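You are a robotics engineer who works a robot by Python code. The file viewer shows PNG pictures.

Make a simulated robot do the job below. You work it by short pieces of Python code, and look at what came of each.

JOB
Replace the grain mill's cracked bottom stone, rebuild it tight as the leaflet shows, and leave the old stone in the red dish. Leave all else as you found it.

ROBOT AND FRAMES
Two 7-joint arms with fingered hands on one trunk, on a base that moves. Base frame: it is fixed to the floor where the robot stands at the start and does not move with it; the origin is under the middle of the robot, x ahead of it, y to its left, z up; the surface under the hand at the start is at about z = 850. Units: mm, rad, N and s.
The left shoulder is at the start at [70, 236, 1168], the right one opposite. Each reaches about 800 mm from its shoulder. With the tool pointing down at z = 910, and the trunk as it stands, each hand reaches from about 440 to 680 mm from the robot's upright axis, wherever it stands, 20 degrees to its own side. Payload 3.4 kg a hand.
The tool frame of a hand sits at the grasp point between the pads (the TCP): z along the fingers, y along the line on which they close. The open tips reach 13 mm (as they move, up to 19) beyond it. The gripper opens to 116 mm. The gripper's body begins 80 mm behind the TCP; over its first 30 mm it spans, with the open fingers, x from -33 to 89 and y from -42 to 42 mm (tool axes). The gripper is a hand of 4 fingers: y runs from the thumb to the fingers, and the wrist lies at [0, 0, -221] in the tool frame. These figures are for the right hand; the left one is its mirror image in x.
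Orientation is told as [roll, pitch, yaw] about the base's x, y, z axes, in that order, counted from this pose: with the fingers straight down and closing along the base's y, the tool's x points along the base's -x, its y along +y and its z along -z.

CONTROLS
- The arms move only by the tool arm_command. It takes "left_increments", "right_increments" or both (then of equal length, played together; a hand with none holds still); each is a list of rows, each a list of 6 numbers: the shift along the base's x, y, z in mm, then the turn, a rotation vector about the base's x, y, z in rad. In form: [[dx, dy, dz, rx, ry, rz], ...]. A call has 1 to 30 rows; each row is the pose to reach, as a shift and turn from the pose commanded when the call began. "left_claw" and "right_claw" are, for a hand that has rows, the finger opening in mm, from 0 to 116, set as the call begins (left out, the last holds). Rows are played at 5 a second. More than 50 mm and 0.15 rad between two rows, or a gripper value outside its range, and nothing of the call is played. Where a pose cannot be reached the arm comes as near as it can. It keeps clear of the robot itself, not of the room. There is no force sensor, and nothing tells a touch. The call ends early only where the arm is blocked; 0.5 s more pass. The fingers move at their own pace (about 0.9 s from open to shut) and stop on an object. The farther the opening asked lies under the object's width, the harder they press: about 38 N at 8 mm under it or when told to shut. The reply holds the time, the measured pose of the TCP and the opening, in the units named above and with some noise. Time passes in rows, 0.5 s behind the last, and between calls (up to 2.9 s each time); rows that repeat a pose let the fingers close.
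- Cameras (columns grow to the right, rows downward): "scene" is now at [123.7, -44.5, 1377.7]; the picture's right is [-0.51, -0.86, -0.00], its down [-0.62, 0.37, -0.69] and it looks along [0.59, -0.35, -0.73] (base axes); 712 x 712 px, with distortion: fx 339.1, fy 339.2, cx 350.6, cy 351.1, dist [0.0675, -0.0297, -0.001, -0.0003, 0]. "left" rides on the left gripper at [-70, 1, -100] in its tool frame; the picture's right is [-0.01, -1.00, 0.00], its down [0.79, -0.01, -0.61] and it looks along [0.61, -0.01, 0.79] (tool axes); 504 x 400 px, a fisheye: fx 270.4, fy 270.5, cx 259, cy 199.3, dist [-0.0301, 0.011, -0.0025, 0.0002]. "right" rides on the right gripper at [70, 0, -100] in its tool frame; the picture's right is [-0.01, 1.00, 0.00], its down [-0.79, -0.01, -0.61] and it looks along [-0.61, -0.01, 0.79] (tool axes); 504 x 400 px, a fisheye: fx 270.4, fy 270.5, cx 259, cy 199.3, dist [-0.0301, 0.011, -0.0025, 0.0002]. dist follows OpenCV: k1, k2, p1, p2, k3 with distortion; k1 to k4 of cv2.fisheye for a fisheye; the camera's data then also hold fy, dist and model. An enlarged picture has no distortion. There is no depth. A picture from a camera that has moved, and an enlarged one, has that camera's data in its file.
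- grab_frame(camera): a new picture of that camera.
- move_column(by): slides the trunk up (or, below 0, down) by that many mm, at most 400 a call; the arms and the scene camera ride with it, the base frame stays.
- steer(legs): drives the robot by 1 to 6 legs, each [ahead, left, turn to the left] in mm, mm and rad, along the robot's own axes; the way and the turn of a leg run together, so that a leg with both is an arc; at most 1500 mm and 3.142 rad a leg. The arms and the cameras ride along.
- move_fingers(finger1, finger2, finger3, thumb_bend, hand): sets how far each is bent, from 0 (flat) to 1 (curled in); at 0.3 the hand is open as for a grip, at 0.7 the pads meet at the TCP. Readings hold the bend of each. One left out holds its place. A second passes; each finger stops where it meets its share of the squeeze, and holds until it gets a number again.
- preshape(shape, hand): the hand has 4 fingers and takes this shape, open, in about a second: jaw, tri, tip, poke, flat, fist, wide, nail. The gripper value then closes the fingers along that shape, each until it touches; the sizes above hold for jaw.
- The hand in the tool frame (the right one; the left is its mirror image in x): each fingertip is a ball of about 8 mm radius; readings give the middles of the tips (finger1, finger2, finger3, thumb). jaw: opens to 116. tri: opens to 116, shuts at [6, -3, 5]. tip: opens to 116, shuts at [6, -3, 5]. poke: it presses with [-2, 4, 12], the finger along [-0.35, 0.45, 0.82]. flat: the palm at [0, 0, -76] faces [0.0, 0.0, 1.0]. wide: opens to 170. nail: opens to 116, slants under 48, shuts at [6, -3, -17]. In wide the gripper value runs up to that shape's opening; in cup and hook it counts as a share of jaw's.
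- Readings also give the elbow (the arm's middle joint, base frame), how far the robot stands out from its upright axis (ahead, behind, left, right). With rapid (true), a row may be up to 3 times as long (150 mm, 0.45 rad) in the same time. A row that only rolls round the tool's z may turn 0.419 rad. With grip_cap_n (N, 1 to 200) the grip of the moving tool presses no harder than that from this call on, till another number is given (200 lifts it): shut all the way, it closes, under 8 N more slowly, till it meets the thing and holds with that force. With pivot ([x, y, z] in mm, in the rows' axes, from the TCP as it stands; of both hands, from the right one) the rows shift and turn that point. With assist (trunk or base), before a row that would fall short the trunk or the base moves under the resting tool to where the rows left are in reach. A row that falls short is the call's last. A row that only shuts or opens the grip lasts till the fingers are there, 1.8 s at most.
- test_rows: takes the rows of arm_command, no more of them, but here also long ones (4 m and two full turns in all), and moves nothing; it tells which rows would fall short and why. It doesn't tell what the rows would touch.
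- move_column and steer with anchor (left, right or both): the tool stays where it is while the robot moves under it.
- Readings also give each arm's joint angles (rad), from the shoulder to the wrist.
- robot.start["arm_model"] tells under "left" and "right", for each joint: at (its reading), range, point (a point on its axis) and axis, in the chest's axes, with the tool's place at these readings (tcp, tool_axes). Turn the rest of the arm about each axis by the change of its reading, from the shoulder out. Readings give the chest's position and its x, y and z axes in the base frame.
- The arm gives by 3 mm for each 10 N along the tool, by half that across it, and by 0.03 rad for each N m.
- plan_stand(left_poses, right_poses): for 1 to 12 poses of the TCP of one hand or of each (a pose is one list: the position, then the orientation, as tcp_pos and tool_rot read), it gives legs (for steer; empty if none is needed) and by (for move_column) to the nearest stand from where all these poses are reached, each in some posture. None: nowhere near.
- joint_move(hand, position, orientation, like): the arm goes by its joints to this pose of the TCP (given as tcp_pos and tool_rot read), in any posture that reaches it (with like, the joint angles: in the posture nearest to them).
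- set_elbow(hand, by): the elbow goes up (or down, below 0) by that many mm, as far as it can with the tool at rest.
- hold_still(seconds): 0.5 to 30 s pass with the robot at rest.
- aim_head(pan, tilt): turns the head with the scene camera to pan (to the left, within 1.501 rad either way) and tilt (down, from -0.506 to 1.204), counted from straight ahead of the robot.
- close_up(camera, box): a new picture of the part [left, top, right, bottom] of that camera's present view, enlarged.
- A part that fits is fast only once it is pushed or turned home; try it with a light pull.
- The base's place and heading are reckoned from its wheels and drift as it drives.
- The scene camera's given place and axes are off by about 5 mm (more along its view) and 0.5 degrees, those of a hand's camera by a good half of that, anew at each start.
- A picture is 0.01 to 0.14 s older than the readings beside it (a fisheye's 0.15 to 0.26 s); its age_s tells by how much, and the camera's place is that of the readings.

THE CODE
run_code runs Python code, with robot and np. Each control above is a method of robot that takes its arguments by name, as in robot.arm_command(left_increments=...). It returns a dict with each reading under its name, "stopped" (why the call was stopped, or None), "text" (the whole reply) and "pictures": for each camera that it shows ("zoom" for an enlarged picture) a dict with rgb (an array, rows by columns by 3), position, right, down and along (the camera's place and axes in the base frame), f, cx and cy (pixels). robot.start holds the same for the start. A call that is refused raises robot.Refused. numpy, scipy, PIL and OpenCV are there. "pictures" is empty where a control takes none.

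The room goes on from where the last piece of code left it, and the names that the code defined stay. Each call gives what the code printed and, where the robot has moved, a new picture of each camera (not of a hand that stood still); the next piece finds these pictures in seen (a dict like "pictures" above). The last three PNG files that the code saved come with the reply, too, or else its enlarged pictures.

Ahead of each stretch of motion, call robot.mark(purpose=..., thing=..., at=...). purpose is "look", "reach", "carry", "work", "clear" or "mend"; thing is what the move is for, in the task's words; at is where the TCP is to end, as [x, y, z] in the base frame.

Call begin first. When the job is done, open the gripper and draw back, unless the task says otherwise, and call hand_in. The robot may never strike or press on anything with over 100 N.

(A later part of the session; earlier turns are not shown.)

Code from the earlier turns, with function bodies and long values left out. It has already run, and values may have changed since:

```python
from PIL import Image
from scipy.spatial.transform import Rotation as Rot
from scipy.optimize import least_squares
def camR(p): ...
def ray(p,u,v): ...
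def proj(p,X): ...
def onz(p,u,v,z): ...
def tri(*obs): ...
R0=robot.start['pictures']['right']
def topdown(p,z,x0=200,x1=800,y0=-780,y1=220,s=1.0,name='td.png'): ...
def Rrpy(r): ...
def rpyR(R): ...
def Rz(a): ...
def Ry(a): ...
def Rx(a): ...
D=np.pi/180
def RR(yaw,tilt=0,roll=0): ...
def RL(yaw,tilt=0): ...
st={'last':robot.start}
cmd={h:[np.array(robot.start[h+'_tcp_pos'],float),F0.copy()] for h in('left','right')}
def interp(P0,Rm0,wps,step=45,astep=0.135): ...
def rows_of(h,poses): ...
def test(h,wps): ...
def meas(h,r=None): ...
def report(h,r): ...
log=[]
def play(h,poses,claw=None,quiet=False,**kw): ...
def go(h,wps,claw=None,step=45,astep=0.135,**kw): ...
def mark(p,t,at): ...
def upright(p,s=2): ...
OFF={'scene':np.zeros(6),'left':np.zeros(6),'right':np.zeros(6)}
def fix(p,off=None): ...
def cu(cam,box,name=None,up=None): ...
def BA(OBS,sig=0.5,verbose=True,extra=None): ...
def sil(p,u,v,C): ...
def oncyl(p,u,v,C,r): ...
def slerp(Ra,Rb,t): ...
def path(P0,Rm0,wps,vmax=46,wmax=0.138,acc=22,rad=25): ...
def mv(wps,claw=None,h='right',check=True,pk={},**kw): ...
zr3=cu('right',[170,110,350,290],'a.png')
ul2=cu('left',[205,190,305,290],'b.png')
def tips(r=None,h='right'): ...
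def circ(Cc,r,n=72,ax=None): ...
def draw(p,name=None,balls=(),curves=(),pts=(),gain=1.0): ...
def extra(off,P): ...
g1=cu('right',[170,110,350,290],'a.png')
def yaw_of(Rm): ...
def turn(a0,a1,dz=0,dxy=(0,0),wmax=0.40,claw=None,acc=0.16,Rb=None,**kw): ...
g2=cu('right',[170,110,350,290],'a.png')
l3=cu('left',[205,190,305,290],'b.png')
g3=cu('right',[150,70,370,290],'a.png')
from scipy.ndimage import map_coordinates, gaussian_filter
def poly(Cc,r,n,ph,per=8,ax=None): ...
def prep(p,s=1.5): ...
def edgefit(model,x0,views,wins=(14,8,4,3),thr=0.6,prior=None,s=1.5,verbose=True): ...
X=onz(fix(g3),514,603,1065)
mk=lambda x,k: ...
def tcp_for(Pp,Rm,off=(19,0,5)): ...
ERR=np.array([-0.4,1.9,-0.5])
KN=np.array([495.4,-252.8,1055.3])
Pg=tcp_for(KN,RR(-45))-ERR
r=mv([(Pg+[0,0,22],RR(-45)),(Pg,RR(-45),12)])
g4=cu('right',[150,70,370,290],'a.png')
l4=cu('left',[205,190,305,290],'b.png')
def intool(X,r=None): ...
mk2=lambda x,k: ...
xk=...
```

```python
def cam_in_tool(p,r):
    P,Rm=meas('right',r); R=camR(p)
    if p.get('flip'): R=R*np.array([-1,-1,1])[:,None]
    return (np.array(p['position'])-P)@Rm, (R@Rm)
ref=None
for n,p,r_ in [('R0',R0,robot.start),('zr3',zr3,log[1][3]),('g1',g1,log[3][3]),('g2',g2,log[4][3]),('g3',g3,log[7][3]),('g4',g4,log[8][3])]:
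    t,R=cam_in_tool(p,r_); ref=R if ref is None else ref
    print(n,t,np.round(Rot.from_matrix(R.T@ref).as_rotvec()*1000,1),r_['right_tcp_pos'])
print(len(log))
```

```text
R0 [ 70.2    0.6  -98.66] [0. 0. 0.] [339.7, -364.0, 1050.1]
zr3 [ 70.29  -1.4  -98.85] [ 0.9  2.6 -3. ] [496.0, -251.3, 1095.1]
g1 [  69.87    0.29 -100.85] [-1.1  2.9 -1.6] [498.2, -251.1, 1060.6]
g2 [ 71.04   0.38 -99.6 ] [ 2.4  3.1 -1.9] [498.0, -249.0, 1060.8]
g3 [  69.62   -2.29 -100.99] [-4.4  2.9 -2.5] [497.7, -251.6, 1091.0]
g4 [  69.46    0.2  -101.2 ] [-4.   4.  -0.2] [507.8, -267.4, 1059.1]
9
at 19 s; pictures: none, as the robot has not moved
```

```python
pairs=[(R0,robot.start),(zr3,log[1][3]),(g1,log[3][3]),(g2,log[4][3]),(g3,log[7][3]),(g4,log[8][3])]
ct=[cam_in_tool(p,r_) for p,r_ in pairs]
CT0=[np.mean([c[0] for c in ct],0), Rot.from_matrix([c[1] for c in ct]).mean().as_matrix()]
print(CT0)
def posed(p,P,Rm):
    """right-camera picture with its pose set from a given hand pose"""
    q=dict(p); R=CT0[1]@Rm.T
    if p.get('flip'): R=R*np.array([-1,-1,1])[:,None]
    q['position']=np.array(P,float)+Rm@CT0[0]; q['right'],q['down'],q['along']=R; return q
def toolv(p): 
    prep(p); return posed(p,np.zeros(3),np.eye(3))
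def arc_ball(p,X,r,a0,a1):
    q=fix(p); v=np.array(X)-q['position']; L=np.linalg.norm(v); v/=L
    a=np.array(q['right']); a=a-v*(a@v); a/=np.linalg.norm(a); b=np.cross(v,a)
    t=np.linspace(a0,a1,16)*D; return X+r*(np.cos(t)[:,None]*a+np.sin(t)[:,None]*b)
out=[]
for p,yy in ((zr3,27.9),(g3,30),(g4,29)):
    tv=toolv(p); cen=[]
    for sx,sy in ((19,1),(-19,1),(-19,-1),(19,-1)):
        a=(-15,100) if sy>0 else (80,195)
        m=lambda x,k:[arc_ball(tv,np.array([x[0],x[1],5.]),x[2],*a)]
        x=edgefit(m,[sx-0.5,sy*yy,7.9],[tv],wins=(24,14,8,4,3),prior=[5,5,.02],verbose=False,thr=.3); cen.append(x)
    print(np.array(cen)); out.append((tv,cen))
draw(out[2][0],'a.png',balls=[([c[0],c[1],5],c[2]) for c in out[2][1]],gain=1.5)
```

```text
[array([  70.08,   -0.37, -100.03]), array([[-0.01,  1.  ,  0.  ],
       [-0.8 , -0.01, -0.61],
       [-0.61, -0.01,  0.8 ]])]
[[ 18.37  29.18   7.9 ]
 [-19.41  29.26   7.9 ]
 [-19.74 -26.68   7.9 ]
 [ 18.22 -27.01   7.9 ]]
[[ 18.37  32.25   7.9 ]
 [-19.39  32.32   7.9 ]
 [-19.69 -29.78   7.9 ]
 [ 18.   -28.65   7.9 ]]
[[ 18.3   30.34   7.9 ]
 [-19.42  30.6    7.9 ]
 [-19.63 -28.16   7.9 ]
 [ 18.1  -27.95   7.9 ]]
at 19 s; pictures: a.png
```

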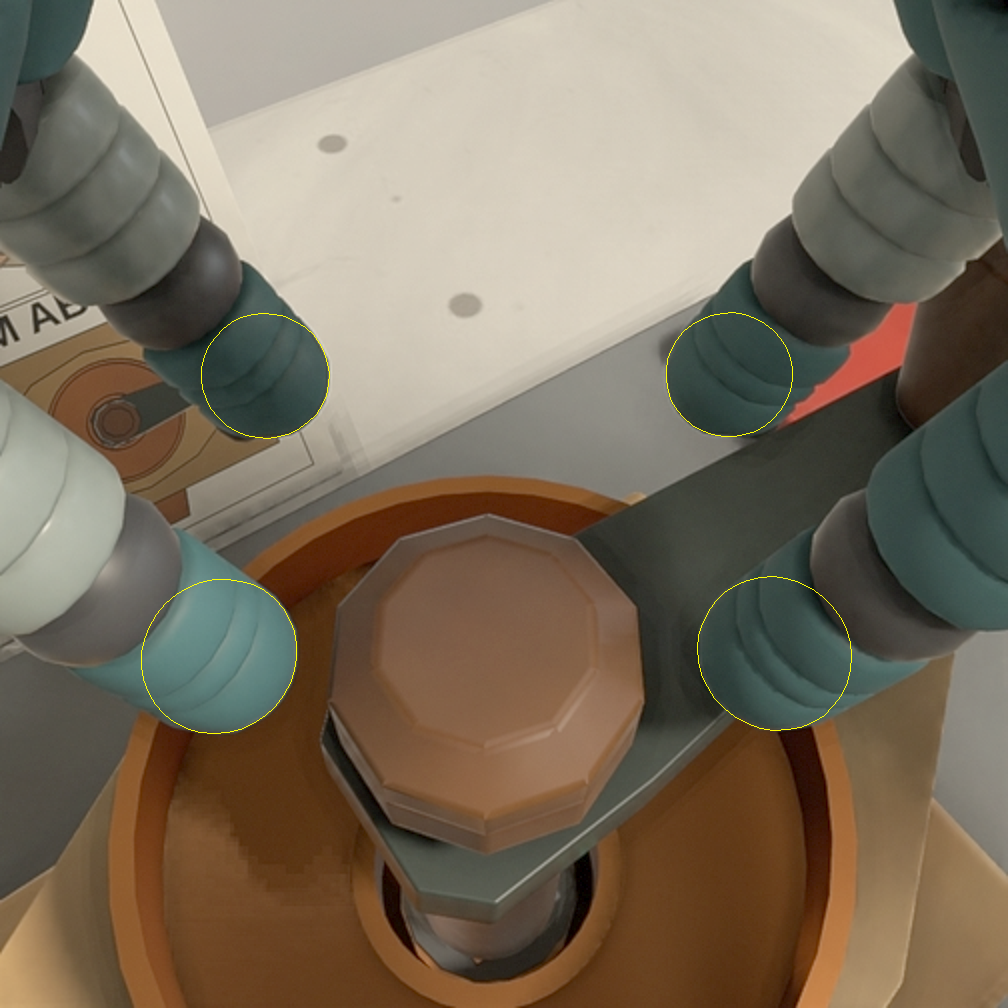

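```python
OFF['right'][:3]+=CT0[1]@np.array([0.65,-1.2,0.0])
g5=cu('right',[150,70,370,290]); print(g5['position'],g4['position'],g5['age_s'],g4['age_s'],np.abs(g5['rgb'].astype(int)-g4['rgb']).mean())
def knobfit(p,z=-1.0,uv=None,x0=None,ph=0,zs=.05):
    tv=toolv(p)
    if uv is not None: x0=onz(fix(tv),*uv,z-4)
    m=lambda x,k:[poly([x[0],x[1],x[5]-4],x[2],10,x[4]*D),poly([x[0],x[1],x[5]],x[3],10,x[4]*D)]
    x=edgefit(m,[x0[0],x0[1],11.2,16.2,ph,z],[tv],prior=[3,3,1,1,10,zs])
    return x,draw(tv,curves=m(x,0),gain=1.5)
x,I=knobfit(g5,-0.8,(487,637)); I.save('a.png')
x,I=knobfit(g4,-0.8,(487,637))
```

```text
[ 459.6 -217.8 1160.5] [ 459.6 -217.8 1160.5] 0.18 0.18 2.890811011904762
fit [21.22  1.2  10.5  16.21  0.24 -0.8 ] n [155] inl 0.87
fit [21.14  0.84 10.96 16.03 -0.67 -0.8 ] n [143] inl 0.62
at 19 s; pictures: a.png
```

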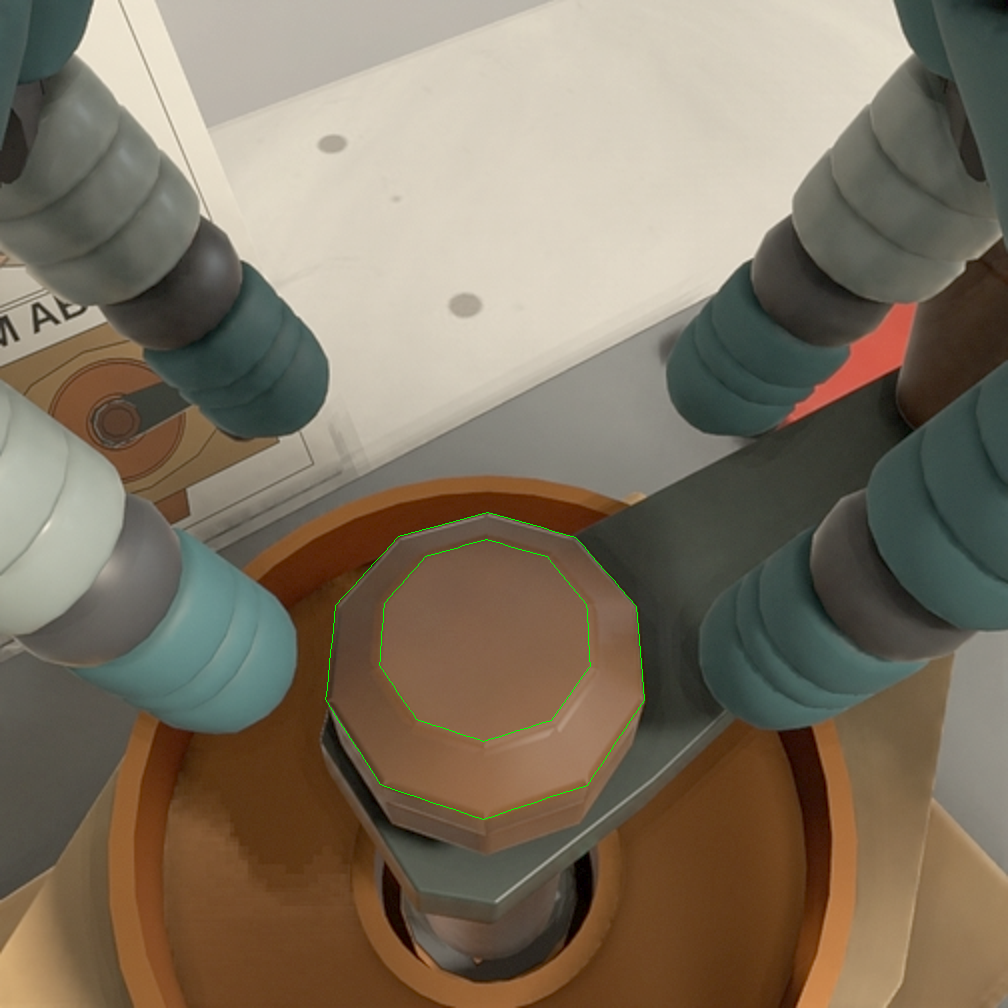

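```python
def fing(**k):
    r=robot.move_fingers(hand='right',**k); st['last']=r; log.append(('f',cmd['right'][0].copy(),cmd['right'][1].copy(),r)); report('right',r); print(r['right_fingertips']); return r
r=fing(finger1=0.75,thumb_bend=0.75)
print(r['text'])
g5=cu('right',[150,70,370,290]); x,I=knobfit(g5,-0.8,(487,637)); I.save('a.png')
l5=cu('left',[205,190,305,290],'b.png')
```

```text
right t=19.7 cmd [ 509.24 -268.14 1060.8 ] err [-3.94 -2.86 -0.4 ] rot err mrad [1. 6. 1.] w 25.6 bend [0.58, 0.56, 0.56, 0.69] j7 2.878 stopped None
[[18.6, 26.5, 6.5], [-18.4, 28.6, 5.6], [-19.1, -29.3, 5.2], [17.9, -15.5, 6.5]]
clock: 19.7
left_tcp_pos: [468.5, 159.7, 1051.8]
left_tool_rot: [0.001, 0.608, 1.641]
left_gripper_width: 116.0
left_shape: jaw
left_bend: [0.3, 0.3, 0.3, 0.3]
left_fingertips: [[-18.5, 66.4, 4.4], [18.2, 65.4, 4.3], [18.6, -66.4, 5.1], [-18.5, -66.4, 4.7]]
left_joint angles: [1.58, 1.101, -1.384, 1.834, -1.096, 1.311, 0.792]
left_elbow: [218.6, 469.8, 1175.5]
right_tcp_pos: [505.3, -271.0, 1060.4]
right_tool_rot: [-0.004, 0.005, -0.784]
right_gripper_width: 25.6
right_shape: fingers
right_bend: [0.58, 0.56, 0.56, 0.69]
right_fingertips: [[18.6, 26.5, 6.5], [-18.4, 28.6, 5.6], [-19.1, -29.3, 5.2], [17.9, -15.5, 6.5]]
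right_joint angles: [-0.733, 2.431, 0.73, 1.557, -0.958, 1.408, 2.878]
right_elbow: [233.1, -400.8, 1316.9]
trunk travel left (down, up): [-675.0, 265.0]
robot x, y, heading: [-2.2, 3.3, 0.0]
stands out: [570.0, 263.0, 534.0, 479.0]
chest position: [1.3, -1.6, 1168.2]
chest axes: [[1.0, -0.0004, -0.0009], [0.0004, 1.0, 0.0009], [0.0009, -0.0009, 1.0]]
head pan, tilt: [-0.539, 0.813]
fit [21.66  1.54 11.88 15.86 -0.66 -0.8 ] n [87] inl 0.76
at 20 s; pictures: scene, right, a.png, b.png
```

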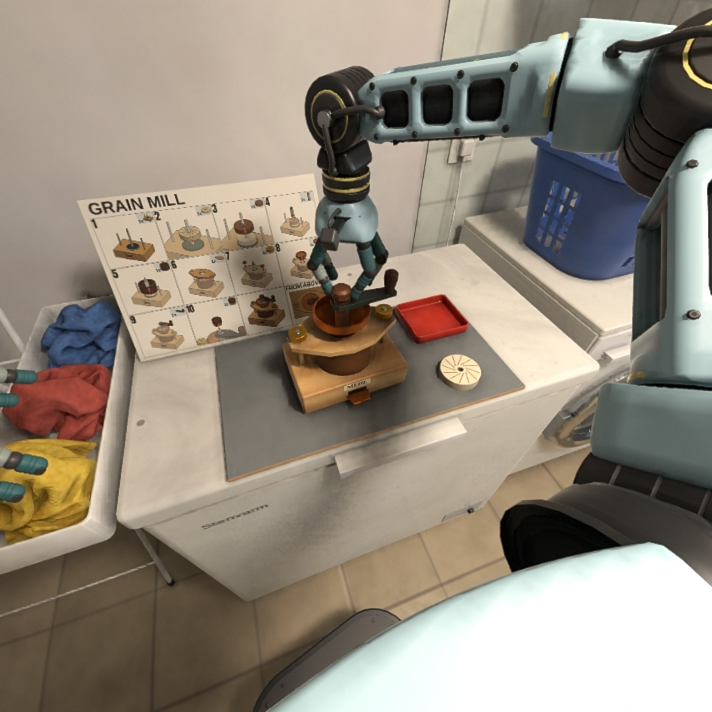

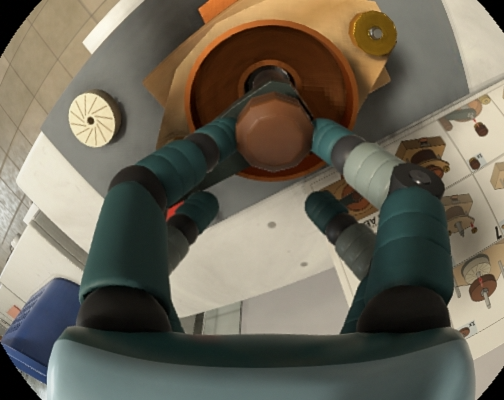

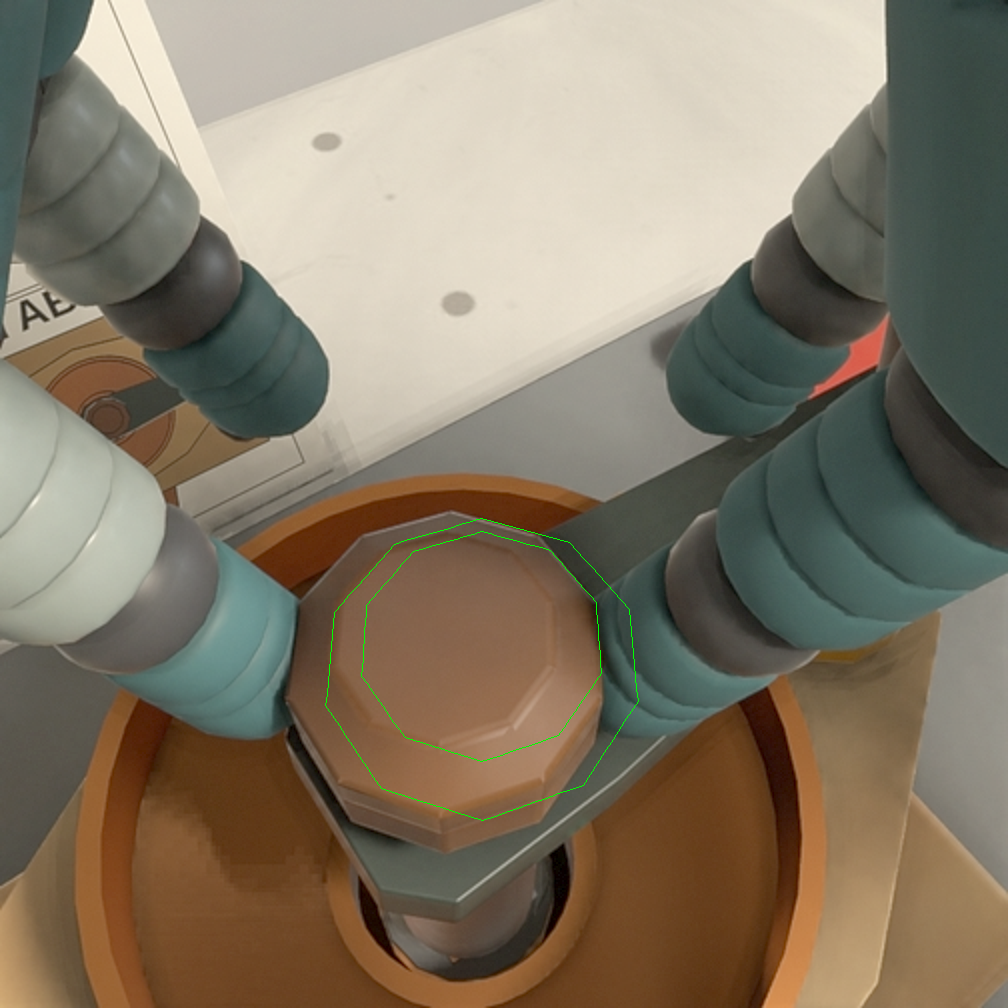

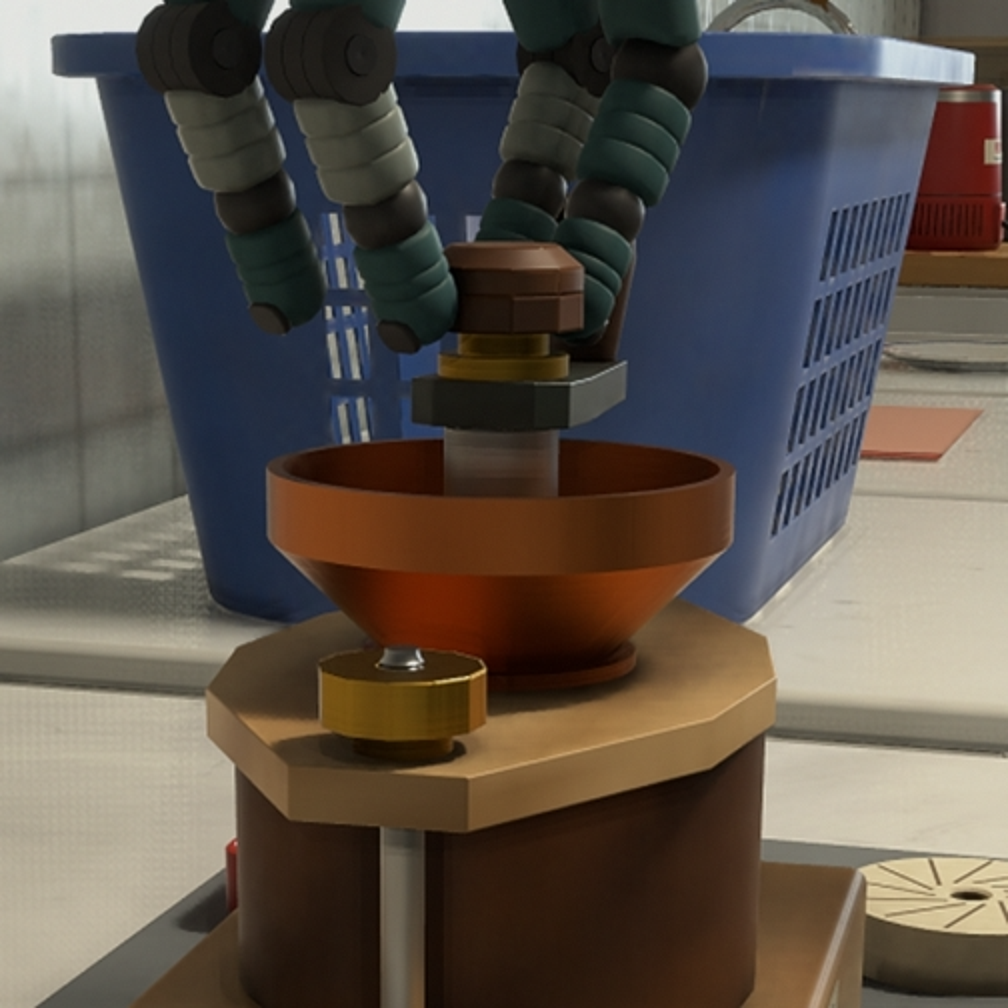

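```python
P0,Rm=cmd['right']
P1=P0+Rm@np.array([0,-6.5,0])
r=play('right',[(P0+(P1-P0)*.6,Rm),(P1,Rm),(P1,Rm)])
print(r['right_fingertips'],r['chest position'])
g5=cu('right',[150,70,370,290],'a.png')
l5=cu('left',[205,190,305,290],'b.png')
```

```text
right t=20.5 cmd [ 504.64 -272.73 1060.8 ] err [-0.84  0.63 -0.7 ] rot err mrad [1. 3. 1.] w 25.6 bend [0.56, 0.56, 0.56, 0.7] j7 2.887 stopped None
[[19.5, 28.2, 6.1], [-18.4, 28.6, 5.6], [-19.1, -29.3, 5.2], [17.8, -13.1, 6.8]] [3.8, 0.8, 1168.7]
at 21 s; pictures: scene, a.png, b.png
```

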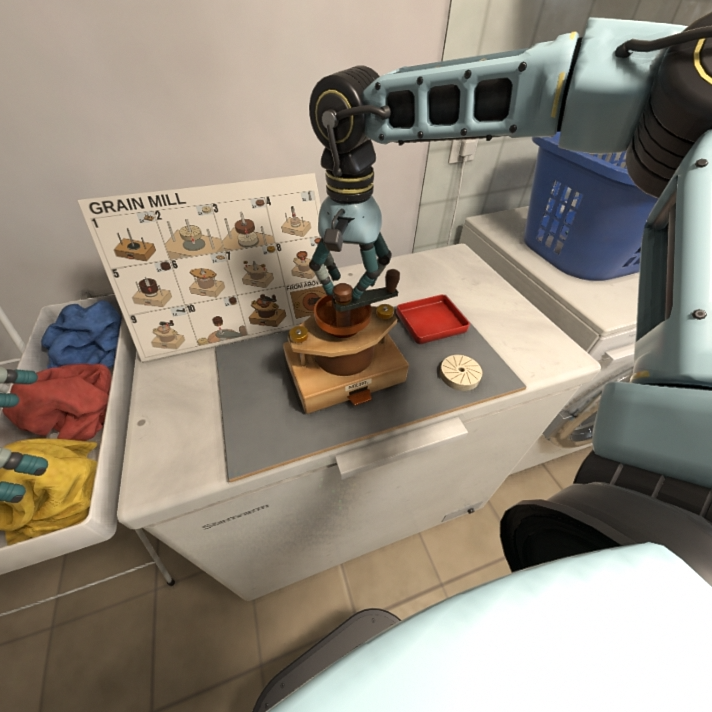

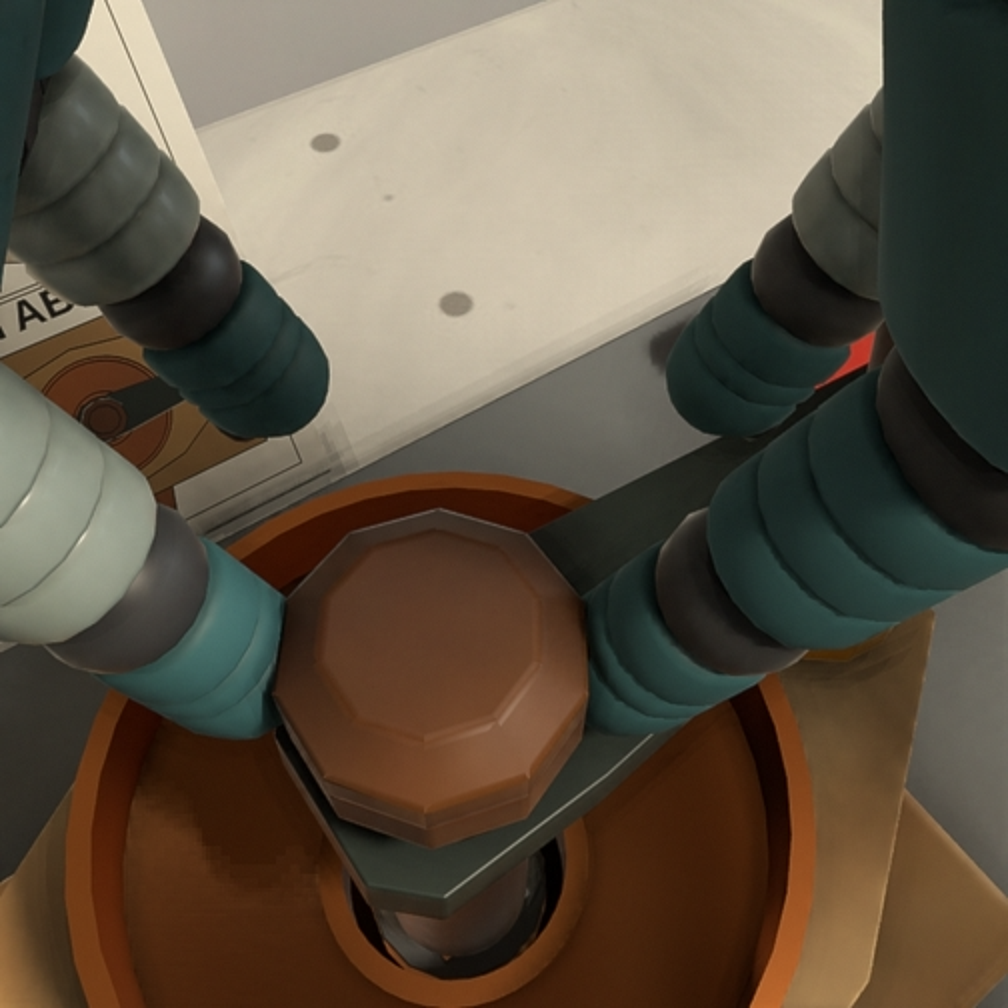

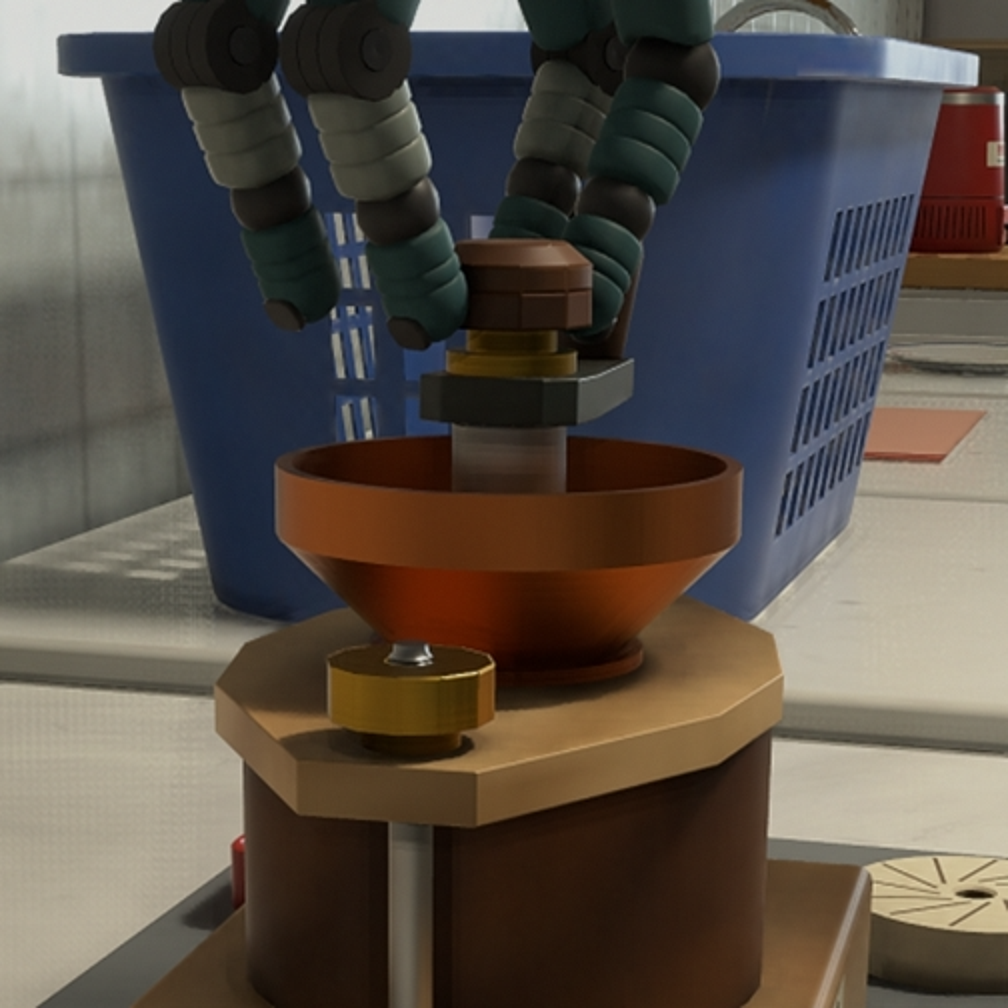

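```python
x,I=knobfit(g5,0.0,(430,632))
def turnp(a0,a1,off,dz=0,dxy=(0,0),wmax=0.14,claw=None,acc=0.10,tail=0,**kw):
    """turn from yaw a0 to a1 (deg) about the vertical axis through the tool point off"""
    tot=abs(a1-a0)*D; s=np.linspace(0,tot,400); v=np.minimum(wmax,np.minimum(np.sqrt(.03**2+2*acc*s),np.sqrt(.02**2+2*acc*(tot-s))))
    T=np.r_[0,np.cumsum(2*np.diff(s)/(v[1:]+v[:-1]))]; n=int(np.ceil(T[-1])); fr=np.interp(np.linspace(0,T[-1],n+1)[1:],T,s)/tot
    off=np.array([off[0],off[1],0.]); A=cmd['right'][0]+RR(a0)@off
    ps=[(A+np.array([dxy[0],dxy[1],dz])*f-RR(a0+(a1-a0)*f)@off,RR(a0+(a1-a0)*f)) for f in fr]
    return play('right',ps+[ps[-1]]*tail,claw,**kw)
OFFK=np.array([x[0],x[1]])
mark('work','crank knob',cmd['right'][0])
r=turnp(-45,-20,OFFK,dz=0.2,wmax=0.09)
print(r['right_fingertips'],r['chest position'])
g6=cu('right',[150,70,370,290],'a.png')
l6=cu('left',[205,190,305,290],'b.png')
```

```text
fit [20.25  6.58 10.8  16.43  1.18  0.  ] n [144] inl 0.86
right t=22.1 cmd [ 511.75 -266.87 1061.  ] err [-0.95 -0.63 -2.3 ] rot err mrad [ -5.   2. -10.] w 24.6 bend [0.56, 0.56, 0.56, 0.7] j7 2.471 stopped None
[[19.5, 28.2, 6.1], [-18.4, 28.6, 5.6], [-19.1, -29.3, 5.2], [19.7, -11.9, 6.8]] [3.8, -1.0, 1168.7]
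at 22 s; pictures: scene, right, a.png, b.png
```

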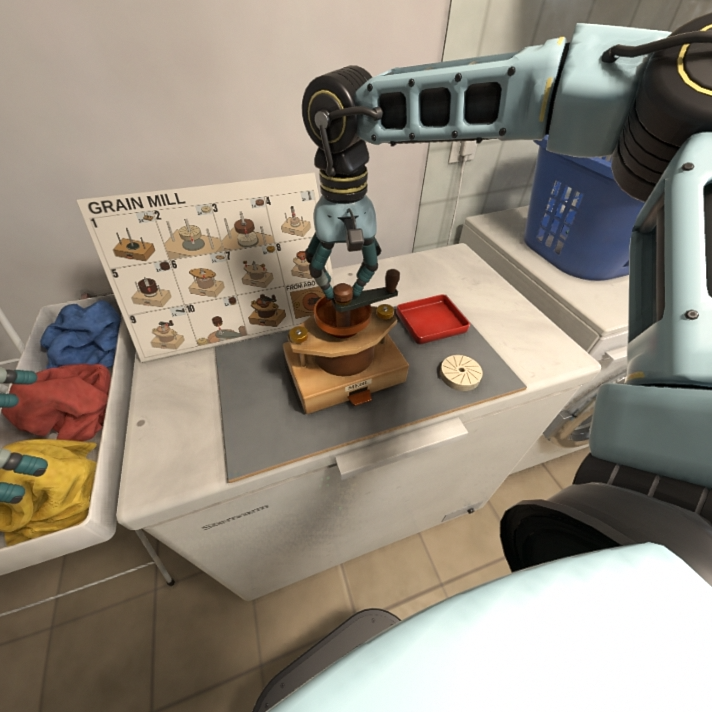

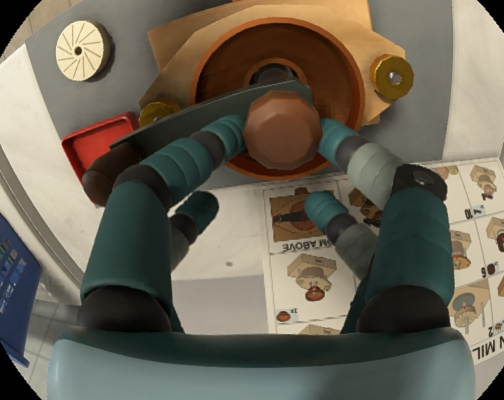

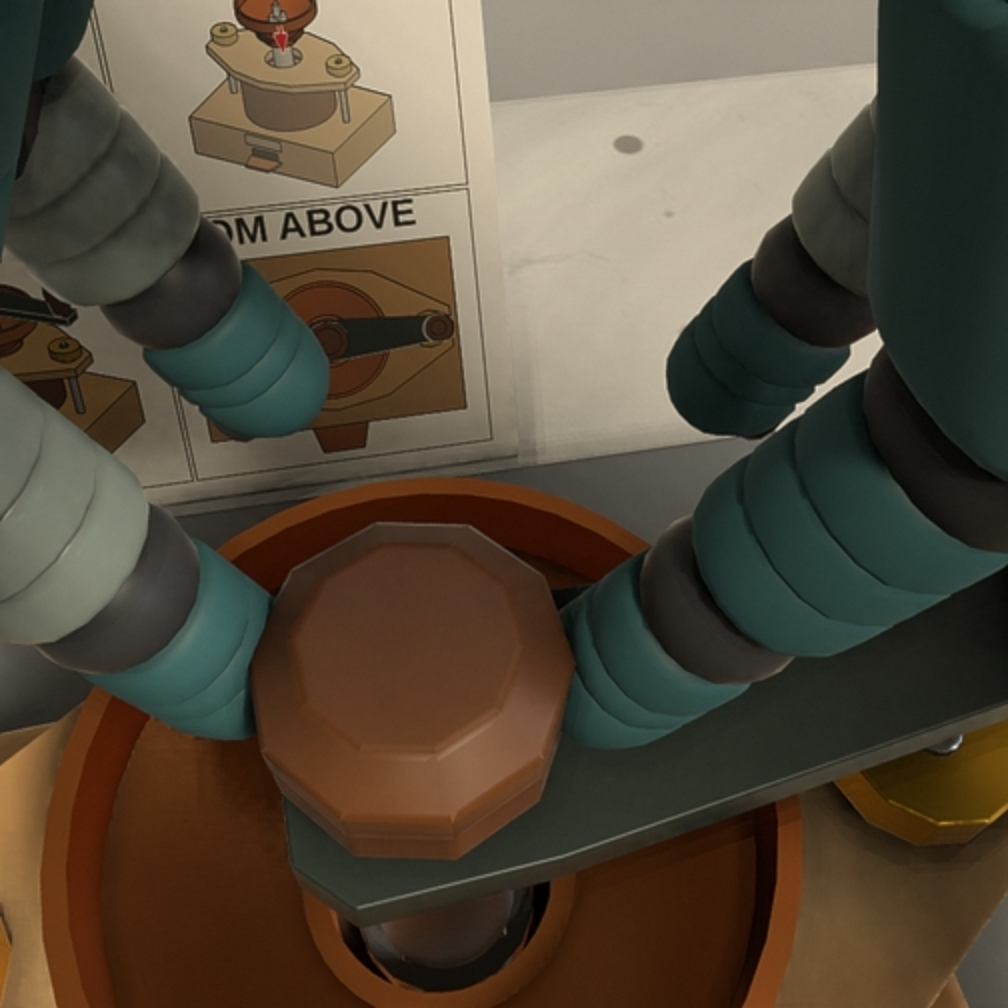

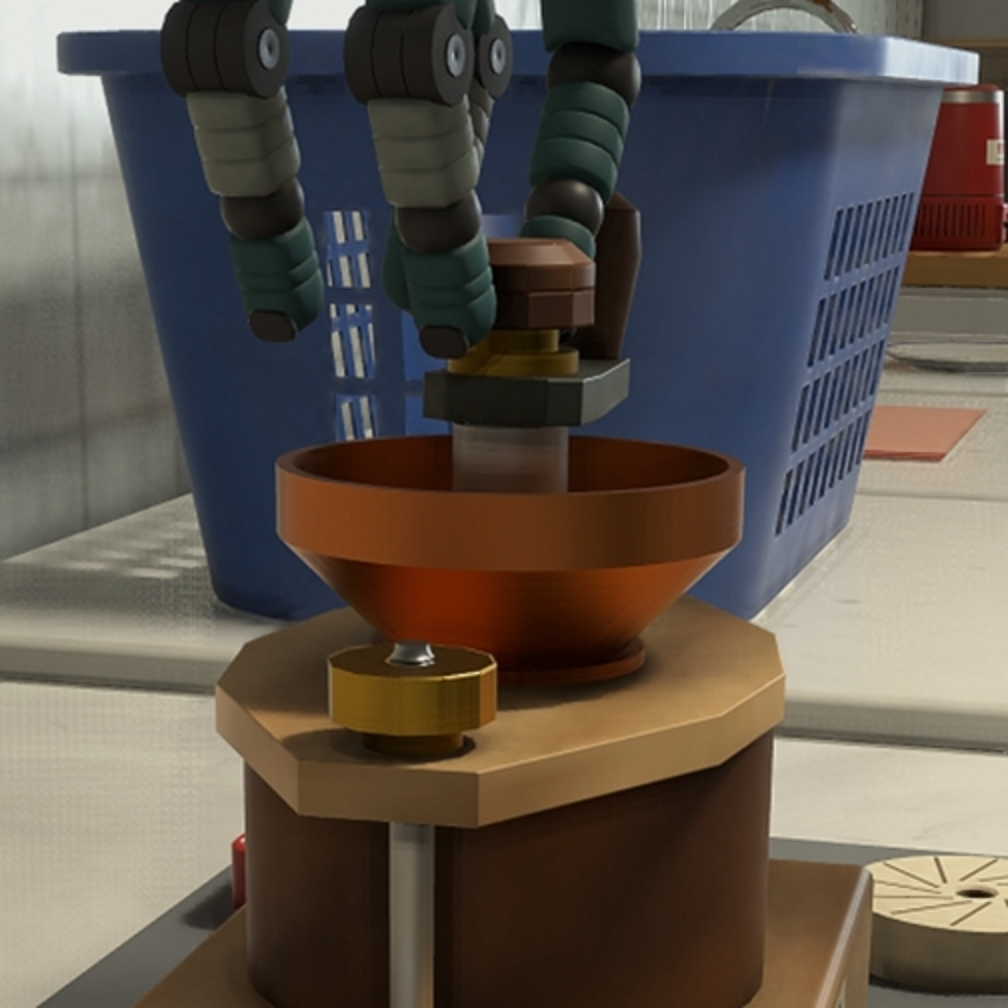

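```python
x,I=knobfit(g6,0.0,(412,648),ph=18); 
l7=cu('left',[235,235,275,275]); s7=cu('scene',[318,272,368,322])
def up(p,box,s=4): 
    a=p['rgb'][box[1]:box[3],box[0]:box[2]]; return Image.fromarray(np.clip(255*(a/255.)**.6,0,255).astype(np.uint8)).resize((a.shape[1]*s,a.shape[0]*s),Image.BICUBIC)
J=Image.new('RGB',(1600,1200))
for i,p in enumerate((ul2,l3,l5,l6)): J.paste(up(p,(410,230,610,380)),((i%2)*800,(i//2)*600))
J.save('a.png'); I.save('b.png')
```

```text
fit [21.62  8.71 10.97 16.64 19.85  0.  ] n [143] inl 0.91
at 22 s; pictures: a.png, b.png
```

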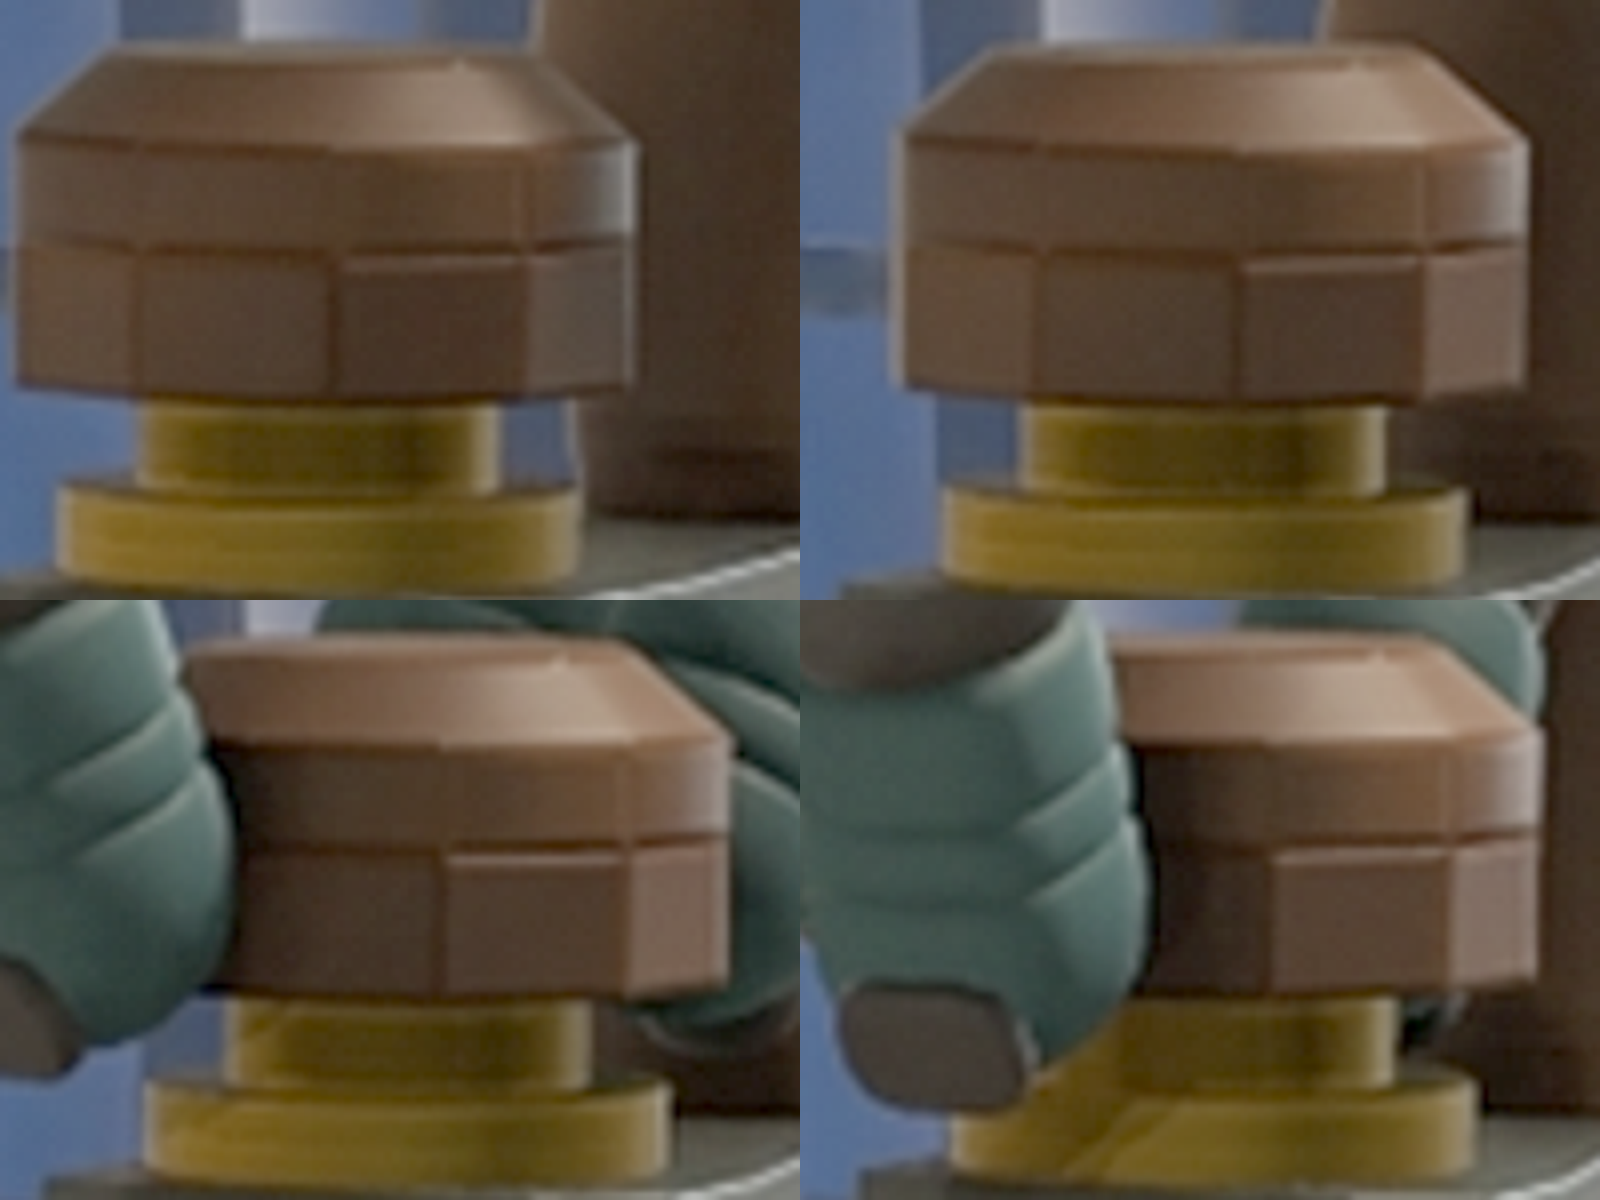

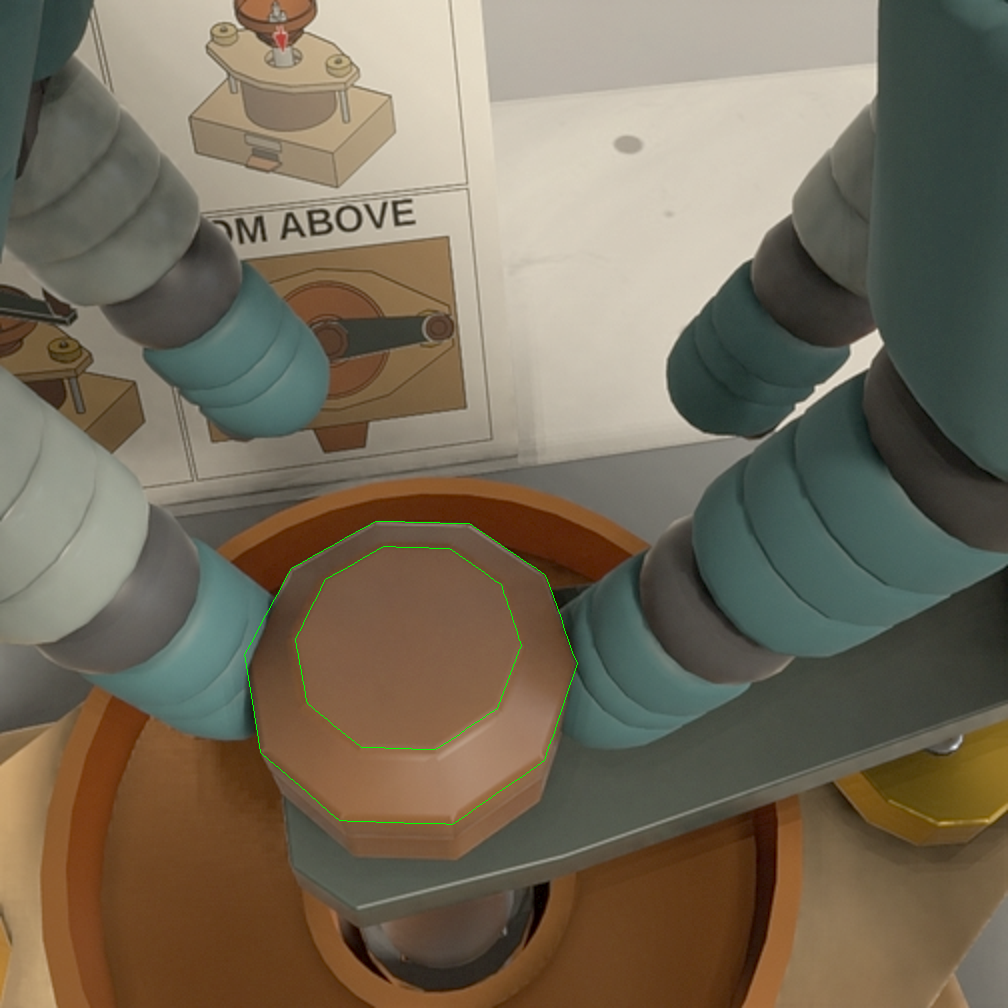

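```python
OFFK=np.array([21.3,9.0])
sh=RR(-20)@np.array([-0.8,-2.4,0])
r=turnp(-20,16,OFFK,dz=0.3,dxy=sh[:2],wmax=0.08,tail=1)
print(r['right_fingertips'],r['chest position'])
g7=cu('right',[150,70,370,290],'a.png')
l7=cu('left',[205,190,305,290],'b.png')
```

```text
right t=24.3 cmd [ 517.7  -256.44 1061.3 ] err [ 0.1  -0.56 -2.9 ] rot err mrad [-5. -3. -2.] w 25.0 bend [0.55, 0.56, 0.56, 0.7] j7 1.869 stopped None
[[19.3, 28.6, 6.6], [-18.4, 28.6, 5.6], [-19.1, -29.3, 5.2], [19.2, -9.8, 7.5]] [2.4, 0.6, 1168.6]
at 24 s; pictures: scene, right, a.png, b.png
```

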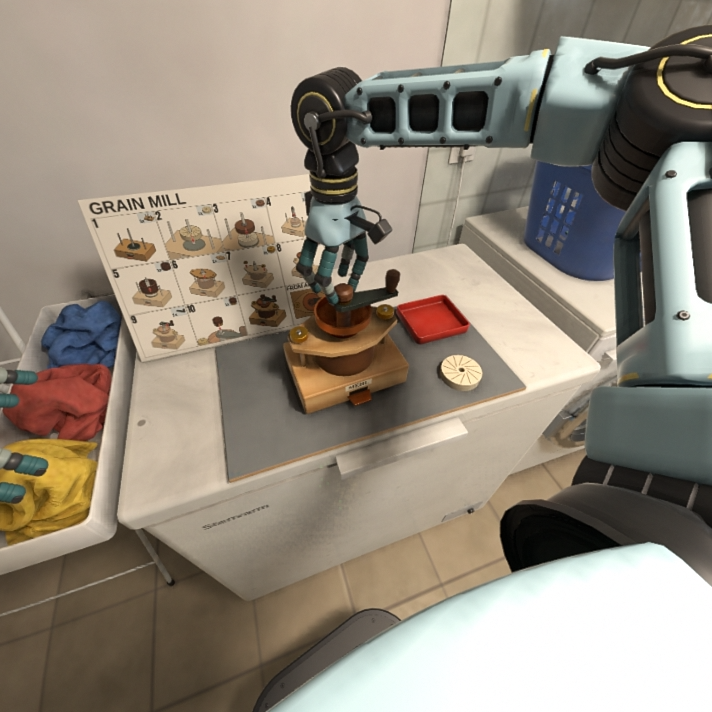

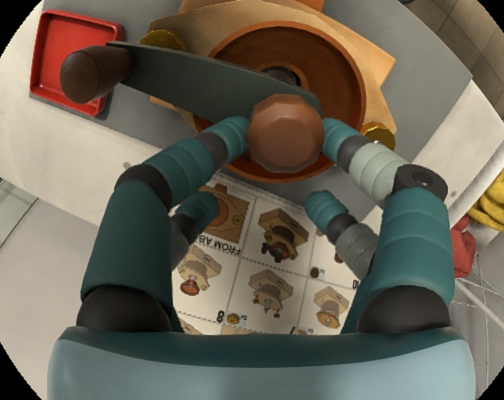

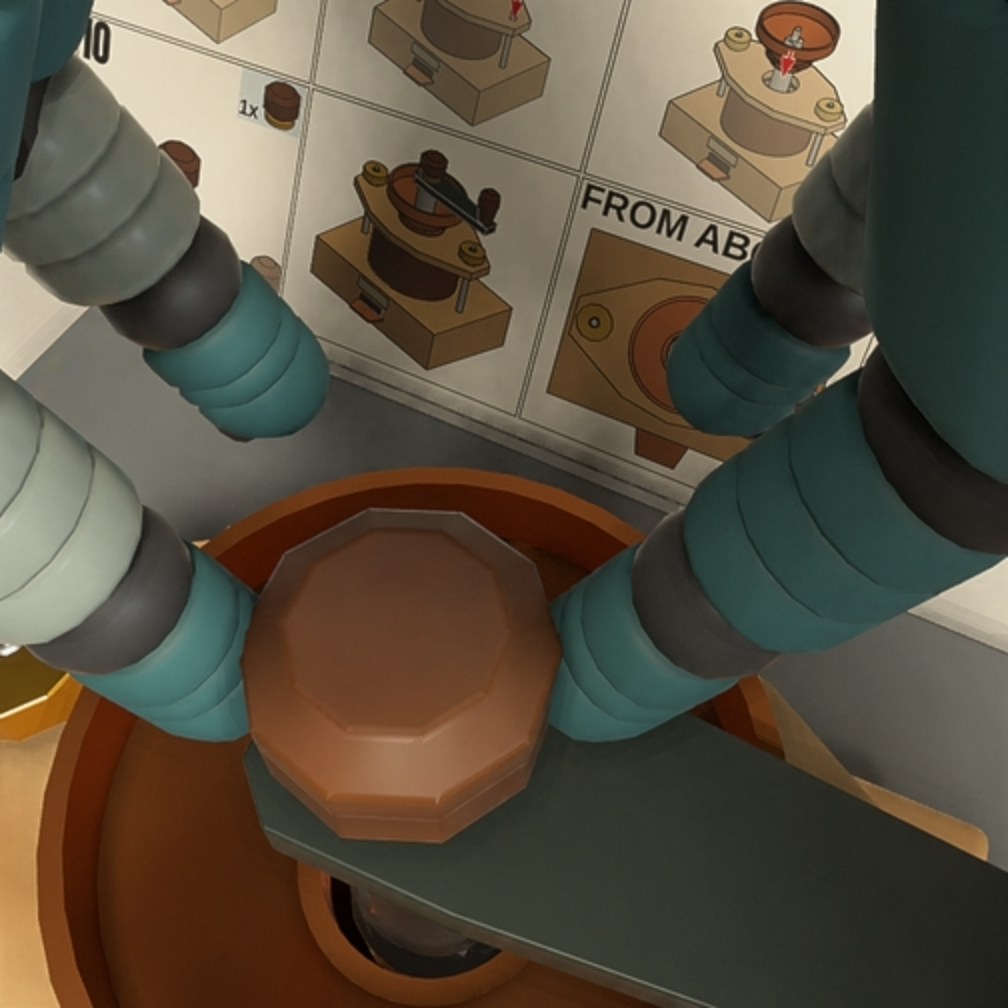

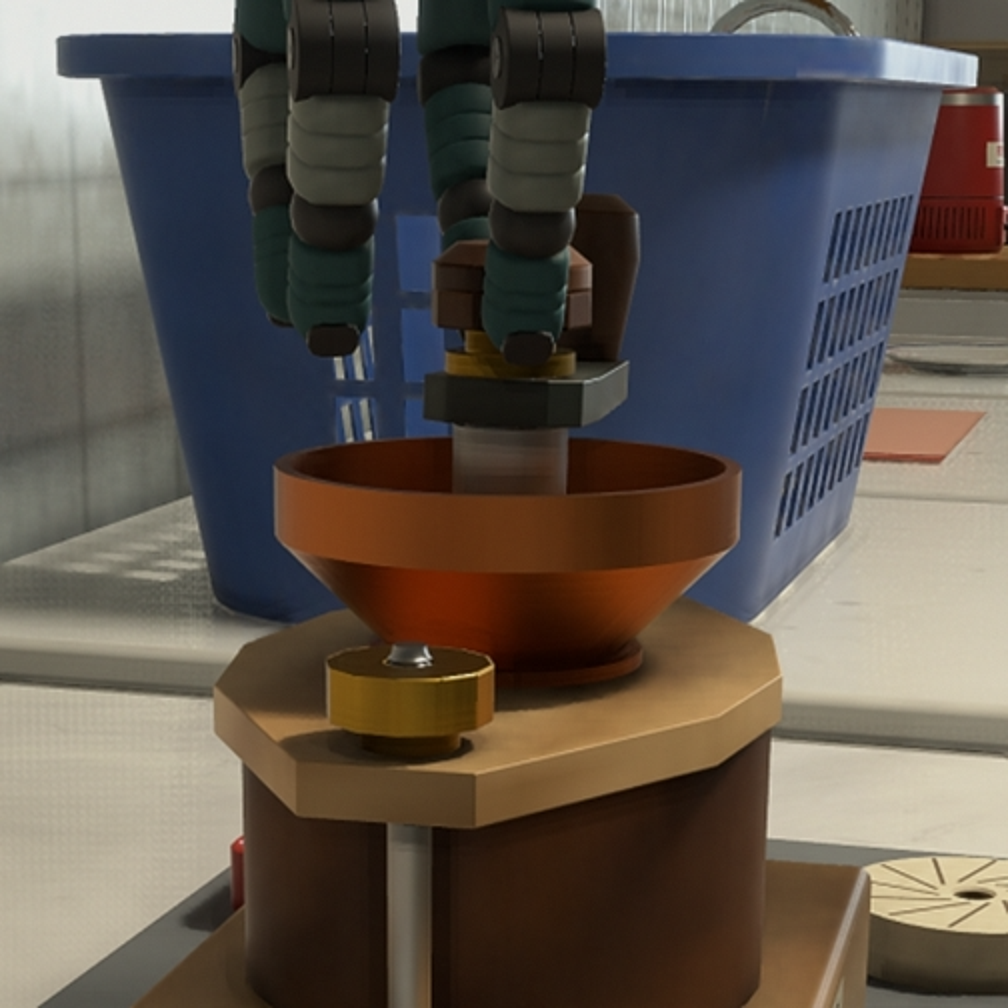

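```python
x,I=knobfit(g7,-0.5,(400,628),ph=19)
OFFK=np.array([20.2,9.7])
r=turnp(16,150,OFFK,dz=3.2,wmax=0.135,tail=1)
print(r['right_fingertips'],r['chest position'])
g8=cu('right',[150,70,370,290]); x,I=knobfit(g8,-0.5,(400,628),ph=19); I.save('a.png')
l8=cu('left',[205,190,305,290],'b.png')
```

```text
fit [20.44  9.92 11.14 16.84 20.54 -0.5 ] n [149] inl 0.72
right t=28.6 cmd [ 482.96 -234.18 1064.5 ] err [-1.06  0.08 -4.1 ] rot err mrad [ 5.  1. -1.] w 24.9 bend [0.55, 0.56, 0.56, 0.7] j7 -0.293 stopped None
[[19.4, 29.9, 7.2], [-18.4, 28.6, 5.6], [-19.1, -29.3, 5.2], [19.2, -9.8, 7.5]] [4.8, -1.0, 1168.8]
fit [20.27  9.89 10.77 16.46 21.01 -0.5 ] n [156] inl 0.88
at 29 s; pictures: scene, right, a.png, b.png
```

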